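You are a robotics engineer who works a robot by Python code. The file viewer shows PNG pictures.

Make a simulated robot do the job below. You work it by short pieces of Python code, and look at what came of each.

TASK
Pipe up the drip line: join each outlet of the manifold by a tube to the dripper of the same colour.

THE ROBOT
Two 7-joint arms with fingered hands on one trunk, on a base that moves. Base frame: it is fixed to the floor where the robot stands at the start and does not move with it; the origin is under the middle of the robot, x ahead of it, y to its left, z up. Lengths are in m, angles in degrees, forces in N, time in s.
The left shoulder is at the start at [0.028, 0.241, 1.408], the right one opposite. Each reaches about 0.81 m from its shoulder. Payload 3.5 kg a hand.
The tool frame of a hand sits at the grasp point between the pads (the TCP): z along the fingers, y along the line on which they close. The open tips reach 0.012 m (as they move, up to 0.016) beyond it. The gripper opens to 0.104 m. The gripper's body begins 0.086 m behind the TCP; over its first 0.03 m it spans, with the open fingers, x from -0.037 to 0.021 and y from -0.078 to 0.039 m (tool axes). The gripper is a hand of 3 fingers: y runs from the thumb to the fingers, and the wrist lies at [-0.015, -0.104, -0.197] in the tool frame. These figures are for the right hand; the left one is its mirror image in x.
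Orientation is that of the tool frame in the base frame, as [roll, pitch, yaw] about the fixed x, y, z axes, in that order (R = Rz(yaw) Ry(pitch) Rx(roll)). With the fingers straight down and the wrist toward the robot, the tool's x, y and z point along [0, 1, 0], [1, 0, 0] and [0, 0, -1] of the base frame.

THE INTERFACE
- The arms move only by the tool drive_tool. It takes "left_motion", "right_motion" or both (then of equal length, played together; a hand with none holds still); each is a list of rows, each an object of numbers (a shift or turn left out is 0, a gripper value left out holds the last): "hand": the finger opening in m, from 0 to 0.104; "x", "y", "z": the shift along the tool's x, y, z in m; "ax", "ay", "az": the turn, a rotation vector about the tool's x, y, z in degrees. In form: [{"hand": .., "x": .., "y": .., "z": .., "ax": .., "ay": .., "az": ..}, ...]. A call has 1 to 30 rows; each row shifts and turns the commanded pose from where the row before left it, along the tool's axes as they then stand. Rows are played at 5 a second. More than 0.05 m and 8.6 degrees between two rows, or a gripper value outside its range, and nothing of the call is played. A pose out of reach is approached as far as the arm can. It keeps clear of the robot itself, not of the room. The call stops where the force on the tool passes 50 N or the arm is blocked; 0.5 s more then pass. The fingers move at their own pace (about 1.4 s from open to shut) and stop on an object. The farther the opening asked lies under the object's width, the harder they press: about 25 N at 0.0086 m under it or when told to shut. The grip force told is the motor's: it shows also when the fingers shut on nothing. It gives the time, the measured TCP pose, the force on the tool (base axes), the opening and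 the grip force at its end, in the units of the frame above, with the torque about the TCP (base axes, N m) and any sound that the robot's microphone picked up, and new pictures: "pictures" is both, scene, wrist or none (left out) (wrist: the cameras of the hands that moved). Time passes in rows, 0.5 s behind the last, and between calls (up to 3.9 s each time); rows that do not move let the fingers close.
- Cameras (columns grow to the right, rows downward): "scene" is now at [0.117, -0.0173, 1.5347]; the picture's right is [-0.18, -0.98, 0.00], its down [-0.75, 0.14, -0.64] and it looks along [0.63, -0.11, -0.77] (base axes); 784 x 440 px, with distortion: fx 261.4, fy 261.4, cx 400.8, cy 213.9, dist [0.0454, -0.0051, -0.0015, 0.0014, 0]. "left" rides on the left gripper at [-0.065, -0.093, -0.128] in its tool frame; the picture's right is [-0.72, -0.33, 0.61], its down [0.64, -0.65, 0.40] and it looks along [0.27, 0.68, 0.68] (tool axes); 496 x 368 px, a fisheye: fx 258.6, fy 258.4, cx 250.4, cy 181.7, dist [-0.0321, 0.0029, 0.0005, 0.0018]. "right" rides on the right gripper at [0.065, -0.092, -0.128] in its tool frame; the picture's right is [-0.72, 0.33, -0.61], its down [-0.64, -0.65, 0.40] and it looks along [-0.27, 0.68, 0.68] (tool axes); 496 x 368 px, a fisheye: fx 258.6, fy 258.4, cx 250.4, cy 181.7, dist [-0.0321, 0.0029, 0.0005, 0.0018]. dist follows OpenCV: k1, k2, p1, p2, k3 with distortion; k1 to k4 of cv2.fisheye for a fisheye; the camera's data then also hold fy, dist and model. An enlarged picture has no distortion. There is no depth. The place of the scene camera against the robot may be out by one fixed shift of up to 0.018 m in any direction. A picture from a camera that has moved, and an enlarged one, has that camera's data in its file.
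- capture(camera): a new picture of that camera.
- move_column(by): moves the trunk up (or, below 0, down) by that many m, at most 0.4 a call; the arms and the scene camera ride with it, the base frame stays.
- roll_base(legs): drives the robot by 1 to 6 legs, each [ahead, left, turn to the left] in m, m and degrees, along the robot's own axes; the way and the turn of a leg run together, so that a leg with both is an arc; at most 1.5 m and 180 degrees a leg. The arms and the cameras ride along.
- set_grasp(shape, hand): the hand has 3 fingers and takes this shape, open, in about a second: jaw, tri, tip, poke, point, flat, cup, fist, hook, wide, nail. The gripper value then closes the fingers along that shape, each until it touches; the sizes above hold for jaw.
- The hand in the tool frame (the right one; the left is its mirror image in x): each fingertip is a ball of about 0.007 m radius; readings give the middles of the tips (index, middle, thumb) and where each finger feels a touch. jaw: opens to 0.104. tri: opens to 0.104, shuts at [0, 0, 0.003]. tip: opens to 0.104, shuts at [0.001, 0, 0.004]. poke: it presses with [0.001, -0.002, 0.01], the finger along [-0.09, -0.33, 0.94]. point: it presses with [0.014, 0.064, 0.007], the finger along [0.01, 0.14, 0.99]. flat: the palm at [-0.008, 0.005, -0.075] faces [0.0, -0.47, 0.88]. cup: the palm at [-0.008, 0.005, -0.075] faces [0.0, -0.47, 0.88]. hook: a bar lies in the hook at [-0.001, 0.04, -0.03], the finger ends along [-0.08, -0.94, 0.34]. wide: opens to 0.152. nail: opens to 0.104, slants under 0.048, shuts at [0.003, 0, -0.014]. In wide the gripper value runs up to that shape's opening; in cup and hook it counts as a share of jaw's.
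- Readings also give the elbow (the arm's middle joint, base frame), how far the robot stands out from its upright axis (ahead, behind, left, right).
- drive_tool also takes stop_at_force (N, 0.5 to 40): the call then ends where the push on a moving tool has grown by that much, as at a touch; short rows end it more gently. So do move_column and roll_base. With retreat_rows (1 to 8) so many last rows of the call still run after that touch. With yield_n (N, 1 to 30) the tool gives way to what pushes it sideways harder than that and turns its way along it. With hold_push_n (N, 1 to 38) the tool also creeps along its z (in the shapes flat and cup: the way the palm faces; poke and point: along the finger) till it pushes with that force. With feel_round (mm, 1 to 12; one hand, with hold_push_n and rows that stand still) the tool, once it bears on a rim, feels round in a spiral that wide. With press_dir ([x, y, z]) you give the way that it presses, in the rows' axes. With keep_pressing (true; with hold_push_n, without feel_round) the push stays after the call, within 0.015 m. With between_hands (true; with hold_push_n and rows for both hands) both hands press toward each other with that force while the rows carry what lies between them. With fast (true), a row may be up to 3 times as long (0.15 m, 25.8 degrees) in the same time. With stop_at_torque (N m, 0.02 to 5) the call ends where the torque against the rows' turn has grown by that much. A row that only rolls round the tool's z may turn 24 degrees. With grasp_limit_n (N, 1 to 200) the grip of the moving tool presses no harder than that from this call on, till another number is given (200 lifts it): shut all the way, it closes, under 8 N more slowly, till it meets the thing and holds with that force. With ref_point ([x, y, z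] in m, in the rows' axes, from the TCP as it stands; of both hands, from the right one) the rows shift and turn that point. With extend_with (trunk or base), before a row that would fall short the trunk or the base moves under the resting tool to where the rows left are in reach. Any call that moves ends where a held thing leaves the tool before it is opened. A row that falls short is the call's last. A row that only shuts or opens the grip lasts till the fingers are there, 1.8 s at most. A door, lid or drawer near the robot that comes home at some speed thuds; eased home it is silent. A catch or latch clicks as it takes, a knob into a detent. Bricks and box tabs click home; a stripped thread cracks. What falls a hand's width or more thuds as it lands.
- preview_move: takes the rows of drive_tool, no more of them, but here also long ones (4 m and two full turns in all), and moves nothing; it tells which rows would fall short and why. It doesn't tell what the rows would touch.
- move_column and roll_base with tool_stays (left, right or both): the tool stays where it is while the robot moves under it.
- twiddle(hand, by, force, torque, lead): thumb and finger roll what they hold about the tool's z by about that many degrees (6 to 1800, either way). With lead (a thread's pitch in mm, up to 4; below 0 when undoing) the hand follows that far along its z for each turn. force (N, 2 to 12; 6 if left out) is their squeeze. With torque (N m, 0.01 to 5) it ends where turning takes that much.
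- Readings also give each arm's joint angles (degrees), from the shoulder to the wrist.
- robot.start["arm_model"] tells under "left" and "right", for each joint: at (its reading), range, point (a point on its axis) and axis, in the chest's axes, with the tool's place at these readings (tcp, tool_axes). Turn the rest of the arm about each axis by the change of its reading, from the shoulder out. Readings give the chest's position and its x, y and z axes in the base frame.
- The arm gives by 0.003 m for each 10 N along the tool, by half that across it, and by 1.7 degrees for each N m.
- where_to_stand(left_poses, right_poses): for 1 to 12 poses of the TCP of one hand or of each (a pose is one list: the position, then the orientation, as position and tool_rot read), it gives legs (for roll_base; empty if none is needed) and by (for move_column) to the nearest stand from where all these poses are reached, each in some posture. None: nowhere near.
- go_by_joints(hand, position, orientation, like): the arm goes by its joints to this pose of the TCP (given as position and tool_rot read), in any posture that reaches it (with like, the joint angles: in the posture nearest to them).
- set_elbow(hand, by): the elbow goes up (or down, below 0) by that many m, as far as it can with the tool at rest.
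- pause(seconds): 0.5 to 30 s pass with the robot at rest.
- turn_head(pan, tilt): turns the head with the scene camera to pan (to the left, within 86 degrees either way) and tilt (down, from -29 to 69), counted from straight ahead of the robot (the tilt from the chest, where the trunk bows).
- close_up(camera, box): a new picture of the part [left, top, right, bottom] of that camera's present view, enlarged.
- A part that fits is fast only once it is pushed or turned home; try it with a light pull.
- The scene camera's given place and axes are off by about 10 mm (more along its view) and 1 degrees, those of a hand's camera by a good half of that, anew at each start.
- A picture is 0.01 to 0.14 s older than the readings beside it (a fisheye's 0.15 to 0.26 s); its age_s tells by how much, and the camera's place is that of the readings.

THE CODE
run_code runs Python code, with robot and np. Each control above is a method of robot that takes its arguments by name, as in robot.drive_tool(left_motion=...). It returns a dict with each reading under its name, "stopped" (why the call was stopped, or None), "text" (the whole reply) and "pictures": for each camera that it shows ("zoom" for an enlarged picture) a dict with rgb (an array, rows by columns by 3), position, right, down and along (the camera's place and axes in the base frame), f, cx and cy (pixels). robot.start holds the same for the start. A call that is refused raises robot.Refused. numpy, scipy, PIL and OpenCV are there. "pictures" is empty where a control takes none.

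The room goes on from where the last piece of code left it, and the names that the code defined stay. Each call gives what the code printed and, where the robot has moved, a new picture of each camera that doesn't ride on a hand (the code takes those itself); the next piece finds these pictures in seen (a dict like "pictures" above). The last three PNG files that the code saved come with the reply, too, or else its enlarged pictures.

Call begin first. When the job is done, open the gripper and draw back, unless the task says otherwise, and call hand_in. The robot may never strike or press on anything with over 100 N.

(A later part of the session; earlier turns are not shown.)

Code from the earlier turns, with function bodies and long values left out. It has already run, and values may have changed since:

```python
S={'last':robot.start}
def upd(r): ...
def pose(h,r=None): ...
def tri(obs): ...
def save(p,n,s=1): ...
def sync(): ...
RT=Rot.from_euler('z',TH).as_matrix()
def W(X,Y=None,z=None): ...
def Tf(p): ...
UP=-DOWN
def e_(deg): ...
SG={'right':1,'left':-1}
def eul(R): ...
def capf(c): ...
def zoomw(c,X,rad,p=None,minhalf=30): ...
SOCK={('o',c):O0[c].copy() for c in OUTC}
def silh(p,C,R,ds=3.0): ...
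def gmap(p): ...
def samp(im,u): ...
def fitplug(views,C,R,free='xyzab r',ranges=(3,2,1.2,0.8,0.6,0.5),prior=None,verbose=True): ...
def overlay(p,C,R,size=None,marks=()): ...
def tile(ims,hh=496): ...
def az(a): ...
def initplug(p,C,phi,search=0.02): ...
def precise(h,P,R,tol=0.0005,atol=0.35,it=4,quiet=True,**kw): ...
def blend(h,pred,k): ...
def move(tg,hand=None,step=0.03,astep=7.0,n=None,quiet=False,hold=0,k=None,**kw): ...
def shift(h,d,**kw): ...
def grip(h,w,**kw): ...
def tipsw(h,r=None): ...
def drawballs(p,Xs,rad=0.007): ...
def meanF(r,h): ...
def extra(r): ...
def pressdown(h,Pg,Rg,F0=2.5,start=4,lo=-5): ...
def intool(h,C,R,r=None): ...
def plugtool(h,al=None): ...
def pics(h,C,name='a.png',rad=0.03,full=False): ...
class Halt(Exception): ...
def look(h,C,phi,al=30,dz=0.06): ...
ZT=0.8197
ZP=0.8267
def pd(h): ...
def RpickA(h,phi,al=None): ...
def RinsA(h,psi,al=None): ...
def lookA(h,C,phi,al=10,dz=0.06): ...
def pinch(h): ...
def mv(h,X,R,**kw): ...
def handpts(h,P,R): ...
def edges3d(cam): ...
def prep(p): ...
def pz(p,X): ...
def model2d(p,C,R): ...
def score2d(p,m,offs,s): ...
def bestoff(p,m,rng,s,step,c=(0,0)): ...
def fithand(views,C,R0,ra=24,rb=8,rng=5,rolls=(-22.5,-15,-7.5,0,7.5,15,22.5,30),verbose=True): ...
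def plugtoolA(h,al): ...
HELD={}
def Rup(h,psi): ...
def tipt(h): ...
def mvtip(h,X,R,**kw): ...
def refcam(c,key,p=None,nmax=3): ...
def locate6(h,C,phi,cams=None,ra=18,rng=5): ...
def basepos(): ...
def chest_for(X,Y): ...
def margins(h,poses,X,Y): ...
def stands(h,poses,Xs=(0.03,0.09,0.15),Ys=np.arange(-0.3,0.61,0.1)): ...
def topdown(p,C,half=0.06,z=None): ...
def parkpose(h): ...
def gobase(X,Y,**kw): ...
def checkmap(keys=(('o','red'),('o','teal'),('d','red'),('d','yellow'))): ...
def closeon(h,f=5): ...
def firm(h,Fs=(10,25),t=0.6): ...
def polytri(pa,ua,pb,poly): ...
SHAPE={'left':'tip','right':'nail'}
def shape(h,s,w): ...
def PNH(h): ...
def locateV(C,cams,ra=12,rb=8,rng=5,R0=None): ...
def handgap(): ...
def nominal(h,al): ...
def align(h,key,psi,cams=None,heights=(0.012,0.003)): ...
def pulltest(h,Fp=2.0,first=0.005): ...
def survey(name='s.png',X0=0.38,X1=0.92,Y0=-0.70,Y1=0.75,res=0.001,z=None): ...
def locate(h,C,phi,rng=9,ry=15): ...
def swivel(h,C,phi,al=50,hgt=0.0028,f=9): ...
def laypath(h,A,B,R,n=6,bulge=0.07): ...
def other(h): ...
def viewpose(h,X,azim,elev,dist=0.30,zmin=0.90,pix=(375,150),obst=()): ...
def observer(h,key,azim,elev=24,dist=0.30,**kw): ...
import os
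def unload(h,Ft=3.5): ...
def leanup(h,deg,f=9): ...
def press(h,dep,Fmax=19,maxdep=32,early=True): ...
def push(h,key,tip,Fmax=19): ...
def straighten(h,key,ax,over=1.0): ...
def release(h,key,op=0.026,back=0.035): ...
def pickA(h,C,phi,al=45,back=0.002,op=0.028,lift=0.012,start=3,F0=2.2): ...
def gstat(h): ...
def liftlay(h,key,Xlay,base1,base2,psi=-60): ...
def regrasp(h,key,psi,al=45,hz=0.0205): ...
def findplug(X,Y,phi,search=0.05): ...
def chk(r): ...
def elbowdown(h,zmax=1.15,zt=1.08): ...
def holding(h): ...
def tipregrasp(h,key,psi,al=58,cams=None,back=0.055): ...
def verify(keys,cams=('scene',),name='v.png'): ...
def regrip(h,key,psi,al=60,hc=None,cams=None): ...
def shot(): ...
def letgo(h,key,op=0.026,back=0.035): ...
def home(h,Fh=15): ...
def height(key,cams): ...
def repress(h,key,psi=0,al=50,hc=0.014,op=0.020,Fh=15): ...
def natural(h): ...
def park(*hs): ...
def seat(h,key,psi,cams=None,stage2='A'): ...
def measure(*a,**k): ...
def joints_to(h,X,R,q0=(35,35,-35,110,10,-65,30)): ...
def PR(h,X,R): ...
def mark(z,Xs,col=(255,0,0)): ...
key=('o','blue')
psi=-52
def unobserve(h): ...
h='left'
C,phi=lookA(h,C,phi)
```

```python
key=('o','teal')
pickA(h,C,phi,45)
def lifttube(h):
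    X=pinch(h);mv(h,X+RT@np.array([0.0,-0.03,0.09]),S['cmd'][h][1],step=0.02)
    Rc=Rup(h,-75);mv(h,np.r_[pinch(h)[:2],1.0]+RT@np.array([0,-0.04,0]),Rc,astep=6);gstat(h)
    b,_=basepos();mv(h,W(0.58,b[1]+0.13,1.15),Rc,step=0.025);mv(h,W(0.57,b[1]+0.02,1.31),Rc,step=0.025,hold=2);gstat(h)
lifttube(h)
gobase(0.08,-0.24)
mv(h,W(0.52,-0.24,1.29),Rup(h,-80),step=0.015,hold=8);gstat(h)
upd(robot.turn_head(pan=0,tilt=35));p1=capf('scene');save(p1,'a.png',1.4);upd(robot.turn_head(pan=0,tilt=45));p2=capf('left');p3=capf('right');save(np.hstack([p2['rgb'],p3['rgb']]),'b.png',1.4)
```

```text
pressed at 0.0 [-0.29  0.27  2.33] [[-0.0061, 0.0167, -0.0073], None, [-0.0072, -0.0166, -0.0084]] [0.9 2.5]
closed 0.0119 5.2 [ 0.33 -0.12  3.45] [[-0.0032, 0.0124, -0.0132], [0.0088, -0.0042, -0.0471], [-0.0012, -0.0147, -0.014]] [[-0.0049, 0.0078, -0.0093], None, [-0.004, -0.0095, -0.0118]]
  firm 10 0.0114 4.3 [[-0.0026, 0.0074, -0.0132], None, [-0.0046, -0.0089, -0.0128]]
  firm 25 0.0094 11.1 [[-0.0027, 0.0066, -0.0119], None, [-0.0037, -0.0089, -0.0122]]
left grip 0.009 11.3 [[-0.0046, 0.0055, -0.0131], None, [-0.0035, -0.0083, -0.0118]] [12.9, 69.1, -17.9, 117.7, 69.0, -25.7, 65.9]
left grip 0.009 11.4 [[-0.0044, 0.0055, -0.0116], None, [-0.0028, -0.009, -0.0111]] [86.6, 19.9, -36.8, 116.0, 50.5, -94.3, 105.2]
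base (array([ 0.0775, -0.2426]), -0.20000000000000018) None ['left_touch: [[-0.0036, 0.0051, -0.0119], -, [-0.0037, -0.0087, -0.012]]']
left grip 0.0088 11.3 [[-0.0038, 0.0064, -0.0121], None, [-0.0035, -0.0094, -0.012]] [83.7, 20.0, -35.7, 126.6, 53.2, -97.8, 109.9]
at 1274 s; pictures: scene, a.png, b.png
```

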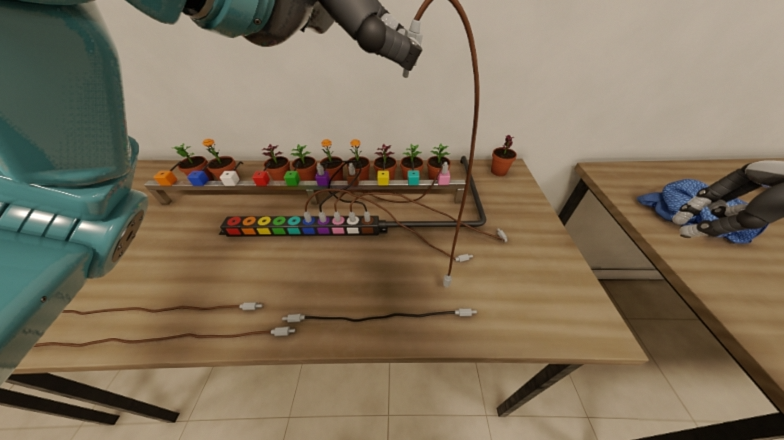

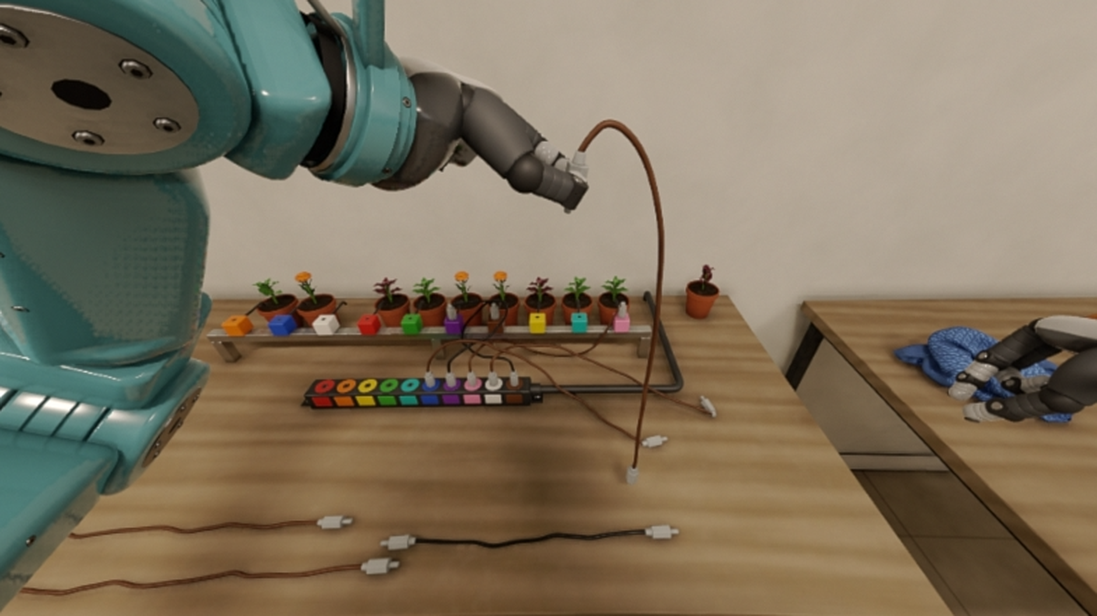

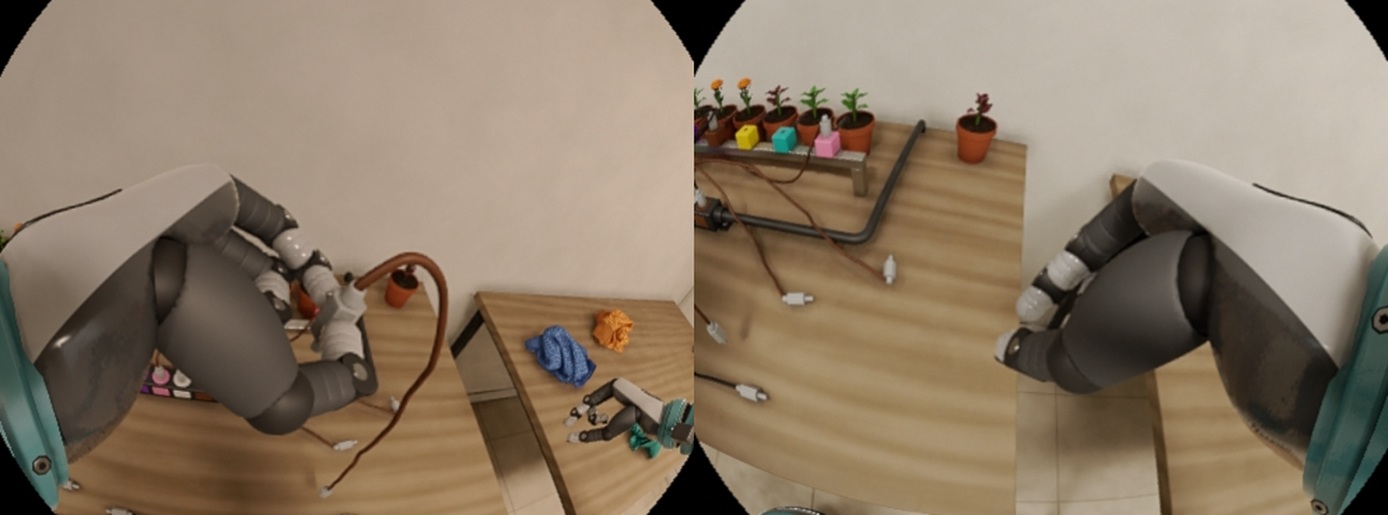

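```python
D,e=tri([(p1,(632/1.4,476/1.4)),(p3,((716-694)/1.4,332/1.4))]);print(Tf(D),e,Tf(pinch(h)))
Rc=Rup(h,-80)
def lay(h,key,D,land,psi,Rc):
    X=pinch(h)+(land-D);X[2]=pinch(h)[2]-(D[2]-(ZT+0.024))+0.01
    mv(h,X,Rc,step=0.012,hold=4)
    B=SOCK[key]+RT@np.array([-0.04,0.02,0.095]);d=B-X;hd=np.r_[d[:2],0]/np.linalg.norm(d[:2])
    X1=X+hd*0.03-UP*0.03;mv(h,X1,Rc,step=0.008)
    laypath(h,X1,B,Rc,bulge=0.05);gstat(h)
    mv(h,B,Rup(h,psi),astep=5)
lay(h,key,D,W(0.545,-0.36,0),psi,Rc)
gobase(0.11,-0.12,tool_stays=h);gstat(h)
save(zoomw('scene',W(0.66,-0.17,0.87),0.2),'a.png',1.4)
```

```text
[ 0.5294 -0.3269  0.8863] [np.float64(0.002740748127288343), np.float64(0.0027407481272882757)] [ 0.5201 -0.2399  1.2904]
left grip 0.0081 10.9 [[-0.0021, 0.0052, -0.0104], None, [-0.0041, -0.0076, -0.0098]] [37.0, 44.3, -19.6, 75.5, 92.8, -46.2, 17.4]
base (array([ 0.1096, -0.118 ]), 0.09999999999999964) None ['left_touch: [[-0.0028, 0.0061, -0.0098], -, [-0.0055, -0.008, -0.0105]]']
left grip 0.0079 10.9 [[-0.0028, 0.0061, -0.0098], None, [-0.0055, -0.008, -0.0105]] [20.1, 23.3, -17.5, 112.3, 10.0, -53.9, 87.7]
at 1290 s; pictures: scene, a.png
```

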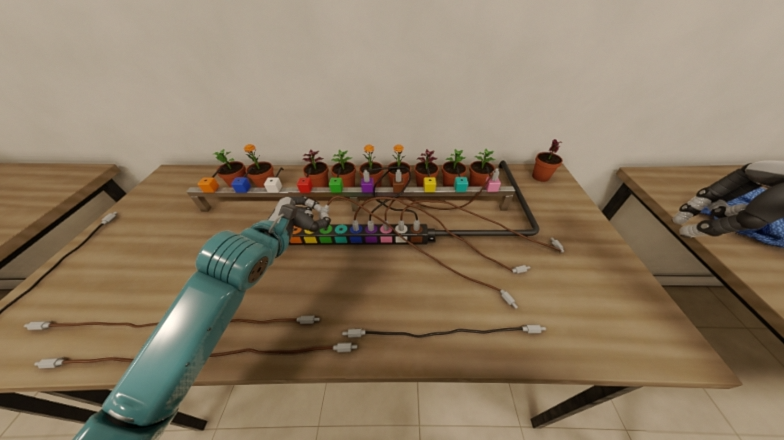

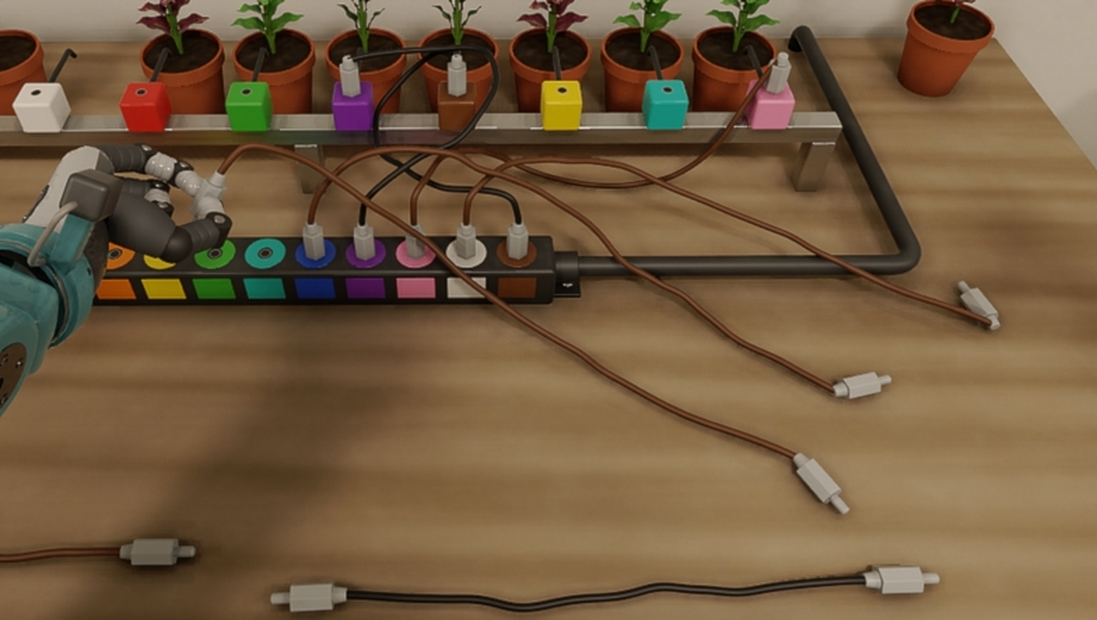

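```python
observer('right',key,-128)
mvtip(h,SOCK[key]+[0,0,0.05],Rup(h,psi),step=0.015,astep=5,hold=2,stop_at_force=5)
measure(h,key,None,ra=24,rolls=(-15,0,15),name='b.png')
seat('left',key,psi)
verify([('o','white'),('o','pink'),('o','purple'),('o','blue'),key],cams=('right',))
```

```text
view [ 0.702 -0.096  0.995] margin 44
observer joints [56.4, 25.0, -60.2, 99.3, 29.8, -31.3, -12.6]
[26.8  1.7 27.5] scores [45. 21. 24.]  in tool [ -4.3  -3.7 -10.6] alpha 8.8 tilt deg [-4.3 25.4] tip-socket mm [-3.4  8.8 56.5]
[  1.9 -16.2  10.2] scores [57. 44. 25.]  in tool [ -4.7  -1.8 -10.7] alpha -4.5 tilt deg [-15.4   4.6] tip-socket mm [-5.9  2.2 30.4]
[-0.4 -5.   2.4] scores [72. 71. 36.]  in tool [ -2.1  -0.9 -10. ] alpha -8.6 tilt deg [-4.9  1.1] tip-socket mm [-0.3 -0.3 10.6]
t=1305.2 stopped=stopped in row 4 (left hand): the arm was blocked (hand on something outside); the commanded pose is now the measured one
 left p=[0.7674, -0.2666, 0.9103] rot=[3.9, 81.6, -54.1] F=[-0.1, -0.2, -0.1] T=[-0.02, -0.04, 0.01] w=0.0075 g=10.9 err [ 4.5  0.2 23.8] ['left_touch: [[-0.0032, 0.0055, -0.0088], -, [-0.0032, -0.0086, -0.0103]]', 'the left wrist leant on something, up to 64 N', 'hardest press of base, trunk or arm so far: 64 N', 'stops so far: 1', 'stopped in row 4 (left hand): the arm was blocked (hand on something outside); the commanded pose is now the measured one']
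Traceback (most recent call last):
  File "code90", line 5, in seat
    tip,ax=align(h,key,psi,cams);os.remove('c.png');off=tip-SOCK[key];al=np.degrees(np.arcsin(HELD[h][1][2,0]));save(tile(S['ovs'],300),'a.png')
           ~~~~~^^^^^^^^^^^^^^^^
  File "code56", line 7, in align
    mvtip(h,tw+(SOCK[key]+[0,0,heights[1]]-tip),Rn,step=0.005,astep=3,hold=2,k=0)
    ~~~~~^^^^^^^^^^^^^^^^^^^^^^^^^^^^^^^^^^^^^^^^^^^^^^^^^^^^^^^^^^^^^^^^^^^^^^^^
  File "code36", line 10, in mvtip
    kw.setdefault('quiet',True);return chk(move({h:(np.array(X)-R@tipt(h),R)},**kw))
                                       ~~~^^^^^^^^^^^^^^^^^^^^^^^^^^^^^^^^^^^^^^^^^^
  File "code77", line 3, in chk
    if r['stopped']: raise Halt(r['stopped'])
                     ^^^^^^^^^^^^^^^^^^^^^^^^
Halt: stopped in row 4 (left hand): the arm was blocked (hand on something outside); the commanded pose is now the measured one
at 1305 s; hardest press of base, trunk or arm so far: 64 N; pictures: scene, b.png, a.png, c.png
```

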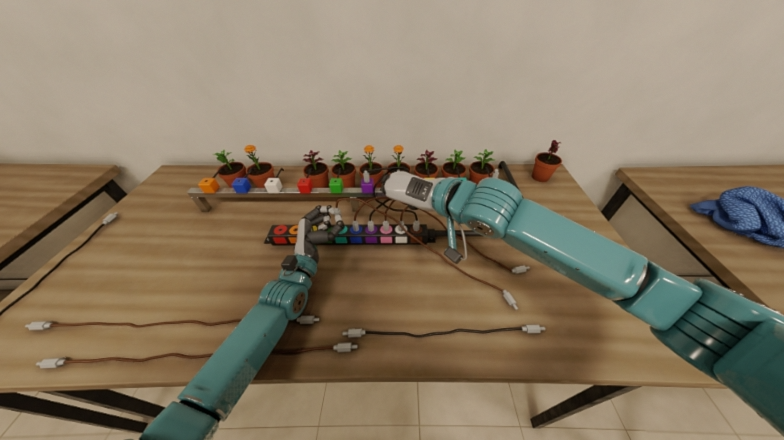

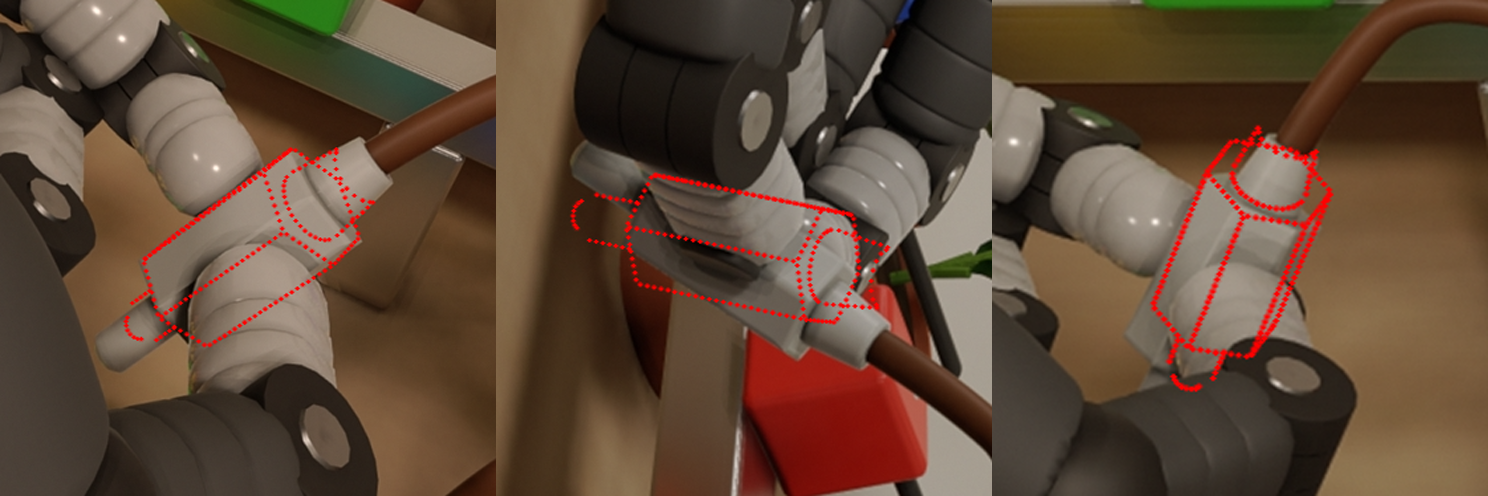

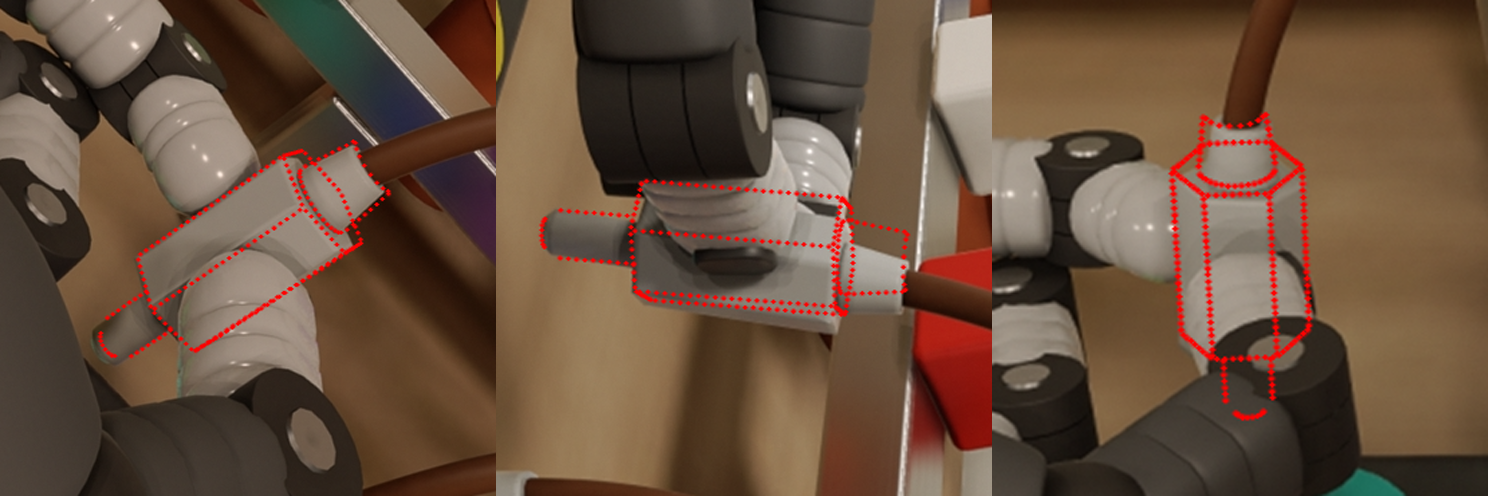

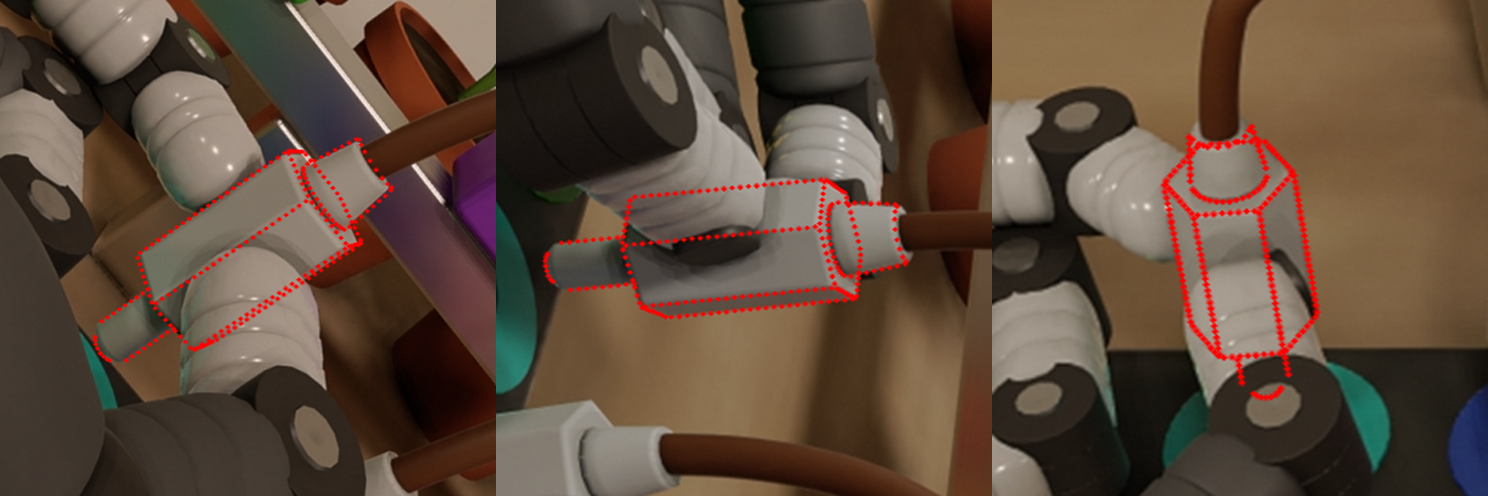

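```python
sync()
def wristz(h,P,R): return (P+R@np.array([-0.015*SG[h],-0.104,-0.197]))[2]
print('wrist z',wristz('left',*pose('left')),'elbow',S['last']['left_elbow'])
r=chk(shift('left',[0,0,0.05],step=0.012,quiet=False))
if 'move0' not in globals(): move0=move
def move(tg,*a,**k):
    for h_,(P,R) in tg.items():
        wz=wristz(h_,np.array(P),R)
        if wz<0.91 and wz<wristz(h_,*S['cmd'][h_])+0.003: raise Halt('guard: wrist would be too low %.3f'%wz)
    r=move0(tg,*a,**k)
    for h_ in tg:
        if r[h_+'_elbow'][2]<0.93: print('LOW ELBOW',h_,r[h_+'_elbow'])
    return r
print('wrist z',wristz('left',*pose('left')),'elbow',S['last']['left_elbow'])
mv(h,W(0.68,0.06,0.96),RinsA(h,-65,25),step=0.012,astep=4,stop_at_force=4);gstat(h)
unobserve('right')
survey()
```

```text
wrist z 0.8657158695447883 elbow [0.3211, -0.0692, 0.9362]
t=1306.6 stopped=None
 left p=[0.7661, -0.2652, 0.9617] rot=[3.8, 81.5, -54.1] F=[-0.2, 0.8, -0.9] T=[0.01, 0.01, -0.02] w=0.0075 g=11.3 err [-1.3  1.4  1.4] ['left_touch: [[-0.0028, 0.005, -0.0091], -, [-0.0028, -0.0086, -0.0098]]', 'hardest press of base, trunk or arm so far: 64 N', 'stops so far: 1']
wrist z 0.9167915516575228 elbow [0.3108, -0.0665, 0.9319]
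['left_touch: [[-0.0035, 0.005, -0.0092], -, [-0.0033, -0.0086, -0.0099]]', 'hardest press of base, trunk or arm so far: 64 N', 'stops so far: 1']
left grip 0.007 11.5 [[-0.0035, 0.005, -0.0092], None, [-0.0033, -0.0086, -0.0099]] [24.0, 40.3, -28.1, 106.5, 30.2, -30.9, 88.5]
['left_touch: [[-0.003, 0.0049, -0.0096], -, [-0.0026, -0.0085, -0.01]]', 'hardest press of base, trunk or arm so far: 64 N', 'stops so far: 1']
['left_touch: [[-0.0017, 0.0061, -0.0106], -, [-0.0024, -0.0079, -0.0103]]', 'hardest press of base, trunk or arm so far: 64 N', 'stops so far: 1']
at 1317 s; hardest press of base, trunk or arm so far: 64 N; pictures: scene, s.png
```

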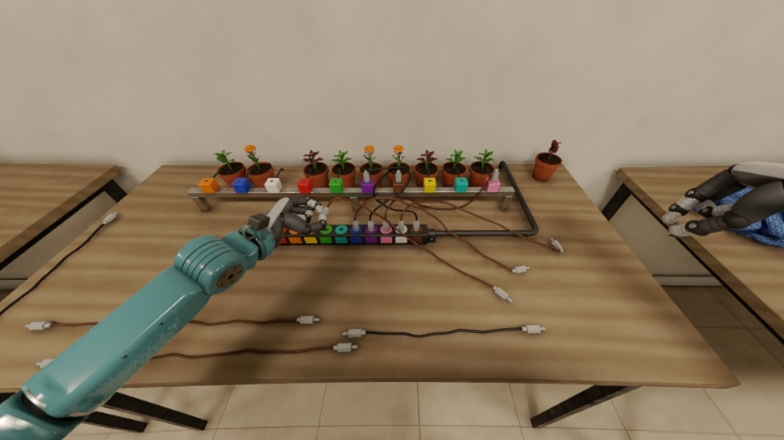

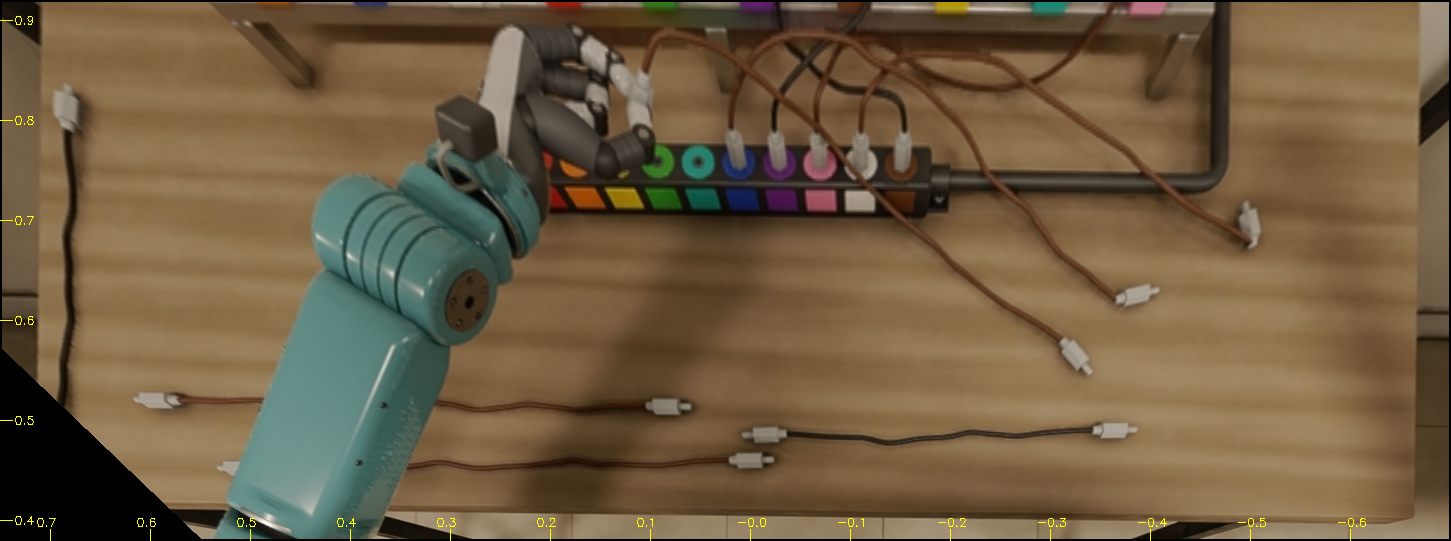

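```python
if 'extra0' not in globals(): extra0=extra
KNOWN=['hardest press of base, trunk or arm so far: 64 N','stops so far: 1']
def extra(r): return [l for l in extra0(r) if l not in KNOWN]
mv(h,W(0.635,0.09,0.96),RinsA(h,-88,50),step=0.012,astep=5,stop_at_force=4)
gobase(0.11,-0.17,tool_stays=h)
mv(h,W(0.63,0.13,0.90),RpickA(h,88,-8),step=0.012,astep=5,stop_at_force=4);gstat(h)
mv(h,W(0.63,0.15,0.85),RpickA(h,88,-8),step=0.01,hold=2,stop_at_force=4)
measure(h,None,[h,'scene'],ra=20,rolls=(-15,0,15),name='b.png');gstat(h)
```

```text
base (array([ 0.1135, -0.1705]), -0.20000000000000018) None ['left_touch: [[-0.0031, 0.0053, -0.01], -, [-0.0029, -0.0074, -0.0105]]']
left grip 0.0082 10.8 [[-0.0034, 0.0056, -0.0101], None, [-0.0021, -0.0077, -0.0091]] [47.1, 62.5, -53.1, 106.9, 48.5, -53.7, 45.1]
[-0.9 -3.8 -5.1] scores [62. 76.]  in tool [-2.  -0.4 -8.6] alpha -11.4 tilt deg [-0.1 57.2]
left grip 0.0082 11.1 [[-0.0024, 0.0059, -0.0093], None, [-0.0013, -0.0081, -0.0079]] [42.6, 61.4, -54.5, 99.4, 47.7, -45.4, 41.4]
at 1329 s; hardest press of base, trunk or arm so far: 64 N; pictures: scene, b.png
```

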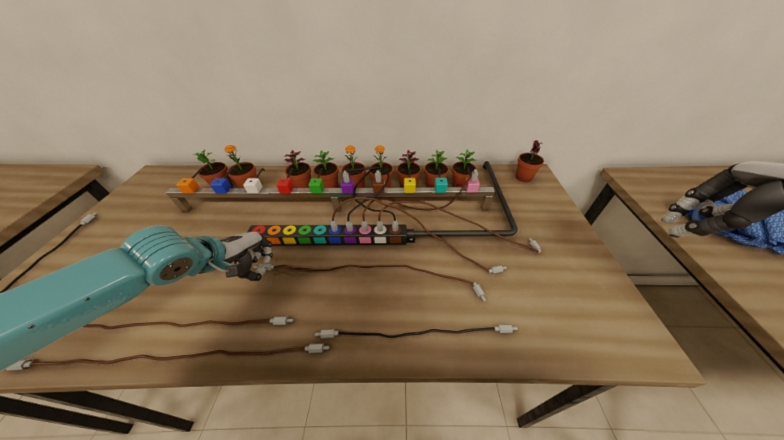

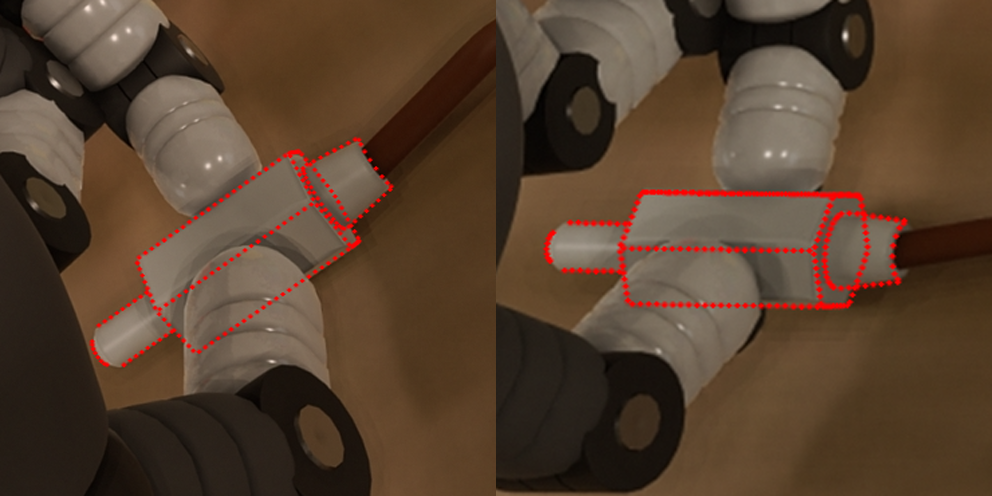

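```python
def setdown(h):
    R=S['cmd'][h][1];X=pinch(h)
    mv(h,np.r_[X[:2],ZP+0.007],R,step=0.006,hold=1,stop_at_force=3)
    for i in range(5):
        r=chk(shift(h,[0,0,-0.0015],hold=2,quiet=True,k=0))
        if meanF(r,h)[2]>1.0: break
    print('down',pinch(h)[2]-ZP,meanF(r,h))
    upd(robot.drive_tool(**{h+'_motion':[{'hand':0.028}]},grasp_limit_n=5))
    C=pinch(h);chk(shift(h,[0,0,0.05],step=0.012,quiet=True));return C
C=setdown(h)
C,phi=lookA(h,C,88);save(S['ov'],'a.png')
pickA(h,C,phi,45);gstat(h)
mv(h,W(0.63,0.125,0.885),RpickA(h,90,5),step=0.012,astep=5,stop_at_force=4)
mv(h,W(0.64,0.075,0.925),Rup(h,-85),step=0.012,astep=5,stop_at_force=4)
mv(h,SOCK[key]+RT@np.array([-0.03,0.015,0.08]),Rup(h,psi),step=0.012,astep=5,hold=2,stop_at_force=4);gstat(h)
observer('right',key,-128)
measure(h,key,None,ra=24,rolls=(-15,0,15),name='b.png')
```

```text
down 0.005252984213474532 [-0.67  0.35  1.33]
plug [0.6341 0.1527] az 107.0 quality 0.18
pressed at 0.7 [0.08 0.29 3.04] [None, None, [-0.0069, -0.0176, -0.0078]] [0.8 1.4]
closed 0.0121 5.2 [0.64 0.13 3.74] [[-0.0029, 0.0117, -0.0131], [0.0094, -0.0037, -0.048], [-0.0015, -0.0153, -0.0147]] [[-0.0062, 0.0072, -0.0087], None, [-0.0039, -0.0094, -0.0125]]
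  firm 10 0.0086 4.6 [[-0.003, 0.0062, -0.0141], None, [-0.0024, -0.0088, -0.0137]]
  firm 25 0.0078 11.1 [[-0.0015, 0.0052, -0.0131], None, [-0.0029, -0.0088, -0.0141]]
left grip 0.0078 11.1 [[-0.0015, 0.0052, -0.0131], None, [-0.0029, -0.0088, -0.0141]] [56.2, 32.9, -74.2, 86.6, 5.6, -102.3, 52.0]
left grip 0.0079 11.5 [[-0.0025, 0.0047, -0.0126], None, [-0.0027, -0.0086, -0.0146]] [22.4, 37.9, -24.1, 107.4, 14.7, -43.9, 98.3]
view [ 0.702 -0.096  0.995] margin 39
observer joints [61.3, 17.7, -67.3, 94.0, 20.2, -32.0, -1.0]
[-25.1   1.3  16. ] scores [48. 41. 27.]  in tool [ -4.2   1.  -15.7] alpha 55.4 tilt deg [  6.8 -23.3] tip-socket mm [-26.6   6.3  62.3]
at 1362 s; hardest press of base, trunk or arm so far: 64 N; pictures: scene, a.png, b.png
```

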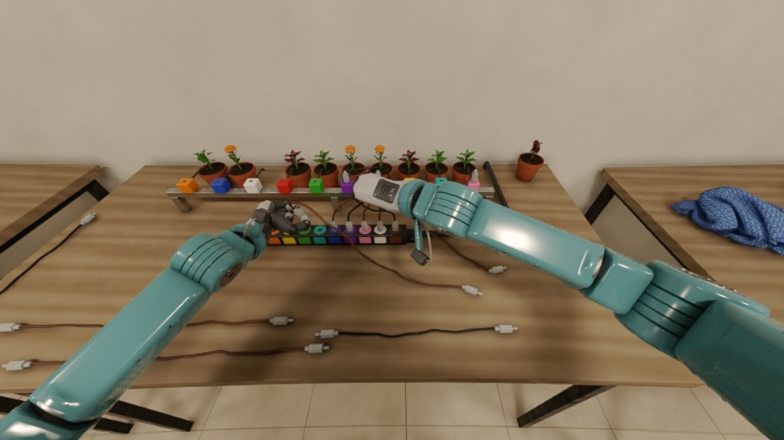

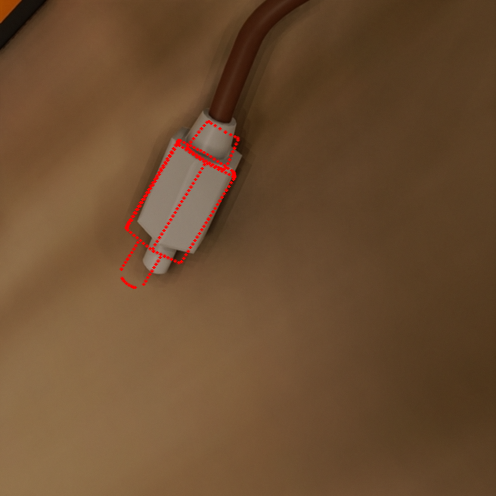

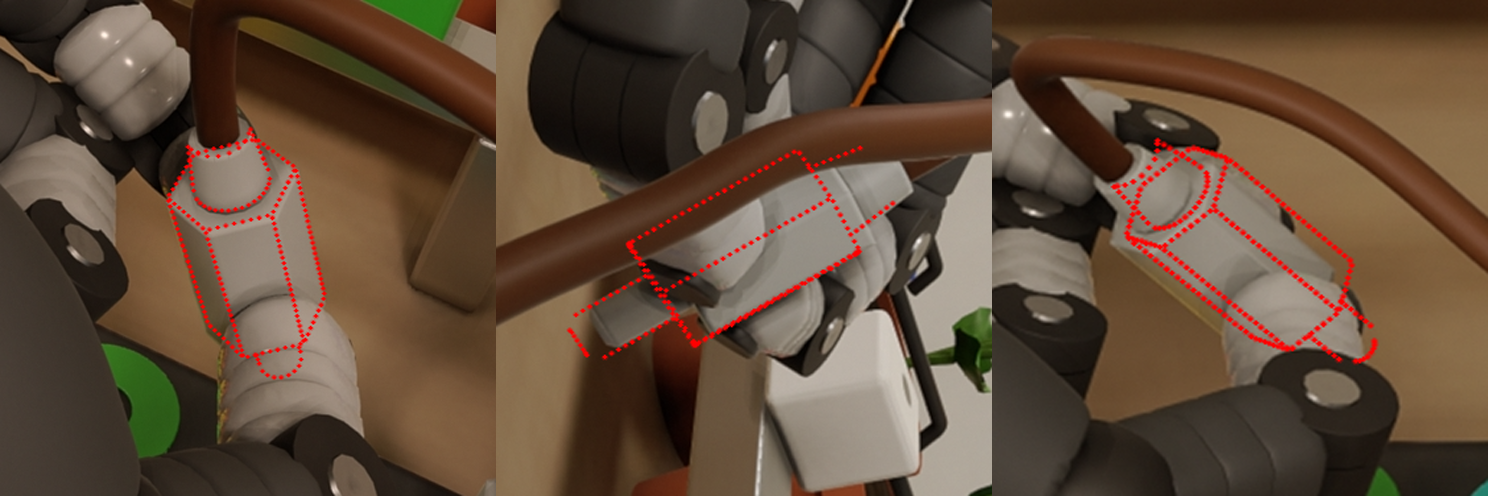

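```python
mvtip(h,SOCK[key]+[0,0,0.045],Rup(h,psi),step=0.012,astep=4,hold=2,stop_at_force=4)
measure(h,key,None,ra=12,rb=12,rng=9,rolls=(-20,0,20),name='a.png')
measure(h,key,None,ra=6,rb=4,rng=5,rolls=(-10,0,10),name='b.png');gstat(h)
```

```text
[ 3.4  2.1 -1.6] scores [42. 30. 41.]  in tool [ -6.6  -0.4 -18.4] alpha 54.8 tilt deg [3.2 2.8] tip-socket mm [ 0.6 -1.  49.5]
[ 0.5  0.5 -0.7] scores [41. 28. 42.]  in tool [ -6.5  -0.2 -18.3] alpha 54.8 tilt deg [3.8 3.1] tip-socket mm [ 1.1 -0.7 49.4]
left grip 0.0079 11.1 [[-0.0013, 0.0051, -0.013], None, [-0.0028, -0.008, -0.0139]] [39.5, 38.2, -38.6, 98.9, 19.5, -52.9, 77.3]
at 1364 s; hardest press of base, trunk or arm so far: 64 N; pictures: scene, a.png, b.png
```

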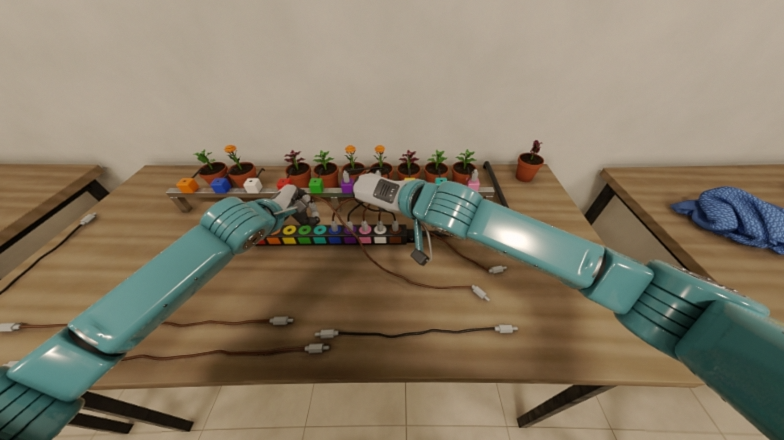

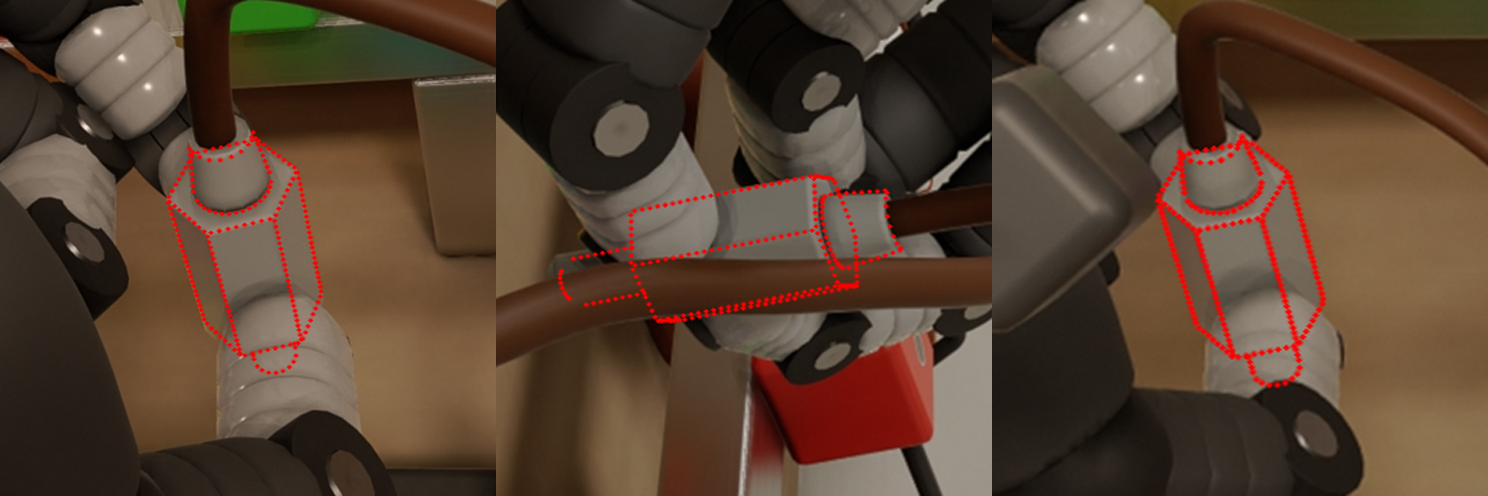

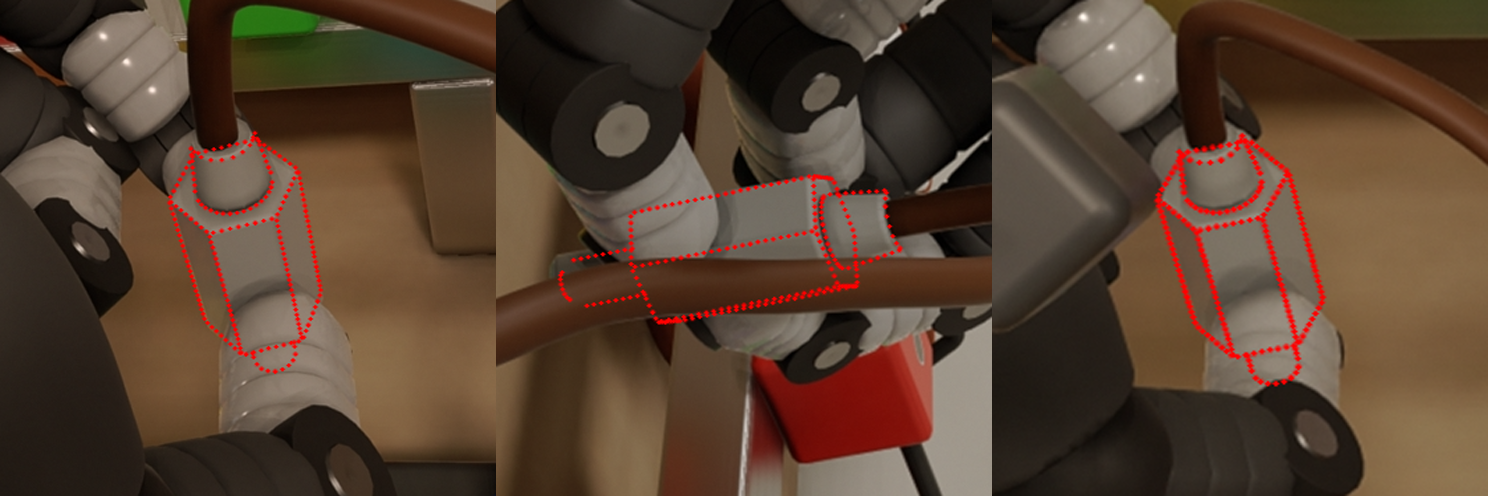

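```python
def alpha(h): return np.degrees(np.arcsin(HELD[h][1][2,0]))
def seat(h,key,psi,cams=None,two=None,ra=18):
    if alpha(h)<14: raise Halt('grip angle too flat')
    mvtip(h,SOCK[key]+[0,0,0.03],Rup(h,psi),step=0.015,astep=5,hold=2,stop_at_force=5)
    measure(h,key,cams,ra=ra,rolls=(-15,0,15))
    if alpha(h)<14: raise Halt('grip angle too flat')
    tip,ax=align(h,key,psi,cams);os.remove('c.png');off=tip-SOCK[key];al=alpha(h);save(tile(S['ovs'],300),'a.png')
    if np.linalg.norm(off[:2])>0.003 or not(0<off[2]<0.007) or np.degrees(np.arccos(-ax[2]))>5: raise Halt('alignment doubtful')
    d=(SOCK[key]-tip)*0.7;chk(shift(h,[d[0],d[1],0],hold=2,quiet=True,k=0))
    if two is None: two=SHAPE[h]=='nail'
    sn=press(h,-off[2]*1000,Fmax=6.5,maxdep=11) if two else press(h,-off[2]*1000,Fmax=17)
    if not sn:
        if SHAPE[h]=='tip': raise Halt('no snap')
        unload(h,3);tip,ax=measure(h,key,cams,ra=0,rb=0,rng=4,rolls=(0,),name='c.png');os.remove('c.png')
        if -(tip-SOCK[key])[2]<0.003: raise Halt('barb not in')
        tipregrasp(h,key,psi,cams=cams);sn=press(h,6,early=False,Fmax=18)
        if not sn: raise Halt('no snap')
    home(h,14);letgo(h,key)
seat('left',key,psi,ra=8)
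verify([('o','white'),('o','pink'),('o','purple'),('o','blue'),key],cams=('right',))
```

```text
[-3.1 -3.2  1.1] scores [32. 66. 33.]  in tool [ -7.   -0.7 -18.9] alpha 54.6 tilt deg [-3.5 -2.7] tip-socket mm [-1.6 -1.5 30.3]
[ 2.7  2.5 -1.9] scores [33. 59. 35.]  in tool [ -4.2   3.3 -17.7] alpha 54.6 tilt deg [2.8 1.9] tip-socket mm [ 3.3  2.7 10.3]
[-1.6 -1.2  3.1] scores [46. 70. 33.]  in tool [ -6.5  -0.7 -18.4] alpha 54.9 tilt deg [-1.3 -1.3] tip-socket mm [-2.3 -1.5  5.5]
-4:-0.4(-0,0) -2:-0.3(0,-0) 0:-0.2(-0,0) 2:1.0(0,0) 4:1.7(2,0) 6:3.6(1,1) 8:4.3(0,1) 10:4.9(0,1) 12:6.7(0,2) grip 25.3
unloaded [-1.6103 -0.6904  0.83  ] [[-0.002, 0.0048, -0.011], None, [-0.0021, -0.0087, -0.014]]
[ 2.7  0.7 -3.6] scores [45. 68. 52.]  in tool [ -6.3   1.  -19.2] alpha 53.6 tilt deg [-0.   1.2] tip-socket mm [ 1.5  0.6 -7. ]
standing plug rel [ 0.7 -0.5 17.5] tilt [-1.6  0.5]
closed 0.0137 5.9 [-0.31 -0.18  0.05] [[-0.0013, 0.0113, 0.0027], [0.0093, -0.0032, -0.0536], [0.0001, -0.0148, 0.003]] [[0.0002, 0.0071, 0.003], None, [-0.0026, -0.0079, 0.0036]]
  firm 25 0.011 24.7 [[0.0003, 0.0074, 0.0029], None, [-0.0013, -0.0079, 0.0029]]
8:0.7(-1,-1) 10:4.3(-1,-1) 12:6.2(-1,-1) 13:7.6(-1,-0) 14:9.4(-2,-1) 16:10.8(-2,-0) 18:12.0(-1,-1) 19:11.2(-1,-0) SNAP grip 24.8
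home at 16.15
unloaded [-0.0412 -1.2198  2.02  ] [[-0.0005, 0.0065, 0.0031], None, [-0.0024, -0.0087, 0.0031]]
('o', 'white') centre height 13; ('o', 'pink') centre height 13; ('o', 'purple') centre height 12; ('o', 'blue') centre height 12; ('o', 'teal') centre height 13;
at 1412 s; hardest press of base, trunk or arm so far: 64 N; pictures: scene, a.png, b.png, v.png
```

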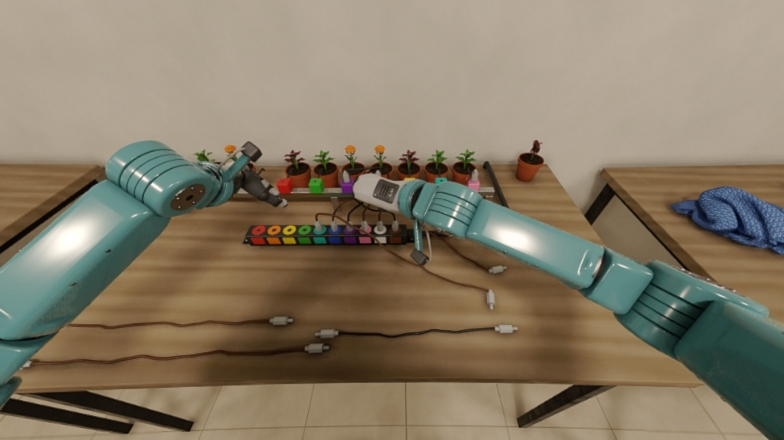

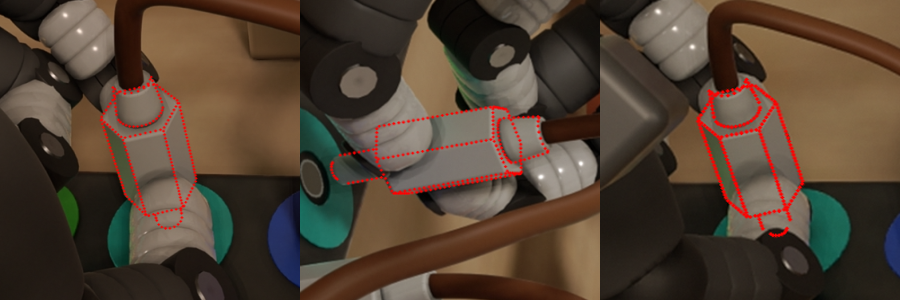

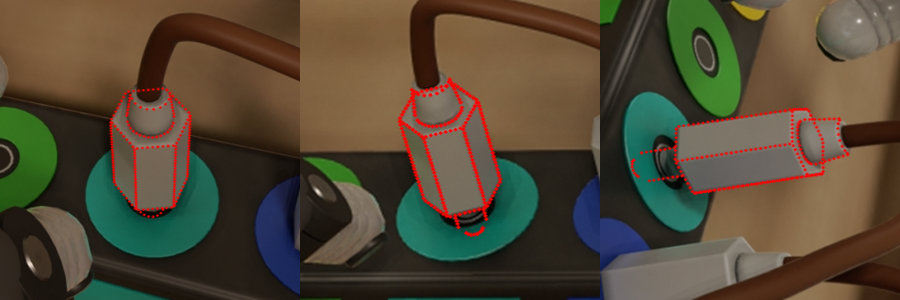

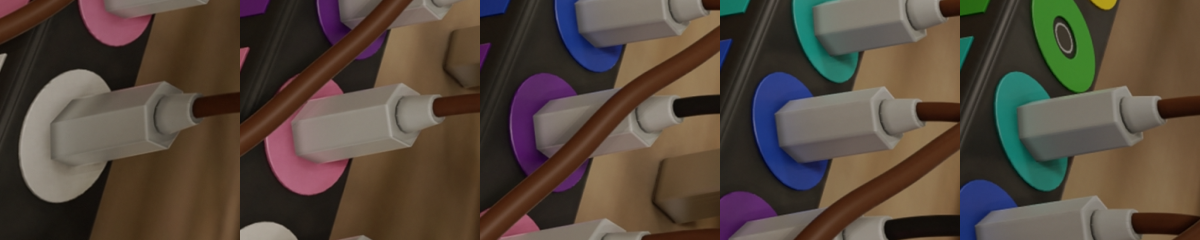

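```python
unobserve('right');park('left')
save(zoomw('scene',W(0.68,-0.2,0.87),0.19),'a.png',1.4)
for col in ('white','blue','orange'):
    k=('d',col);print(col)
    for ps in (0,15,30):
        pp=[PR('right',SOCK[k]+[0,0,0.025],RinsA('right',ps,a)) for a in (25,55)]
        print(' psi',ps,[(X,Y,int(min(margins('right',pp,X,Y)))) for X in (0.16,) for Y in (0.4,0.5,0.6,0.65)])
```

```text
reposed right [-4.8, 69.8, 30.6, 127.6, 70.7, -74.3, 55.6] None
reposed left [-5.7, 69.2, 33.1, 127.0, 71.3, -75.5, 54.3] None
white
 psi 0 [(0.16, 0.4, 10), (0.16, 0.5, 17), (0.16, 0.6, 20), (0.16, 0.65, 22)]
 psi 15 [(0.16, 0.4, 16), (0.16, 0.5, 18), (0.16, 0.6, 19), (0.16, 0.65, 22)]
 psi 30 [(0.16, 0.4, 18), (0.16, 0.5, 18), (0.16, 0.6, 23), (0.16, 0.65, 28)]
blue
 psi 0 [(0.16, 0.4, 1), (0.16, 0.5, 11), (0.16, 0.6, 18), (0.16, 0.65, 19)]
 psi 15 [(0.16, 0.4, 9), (0.16, 0.5, 17), (0.16, 0.6, 18), (0.16, 0.65, 19)]
 psi 30 [(0.16, 0.4, 16), (0.16, 0.5, 18), (0.16, 0.6, 18), (0.16, 0.65, 20)]
orange
 psi 0 [(0.16, 0.4, -99), (0.16, 0.5, 3), (0.16, 0.6, 12), (0.16, 0.65, 16)]
 psi 15 [(0.16, 0.4, -99), (0.16, 0.5, 11), (0.16, 0.6, 18), (0.16, 0.65, 19)]
 psi 30 [(0.16, 0.4, 8), (0.16, 0.5, 17), (0.16, 0.6, 18), (0.16, 0.65, 18)]
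at 1427 s; hardest press of base, trunk or arm so far: 64 N; pictures: scene, a.png
```

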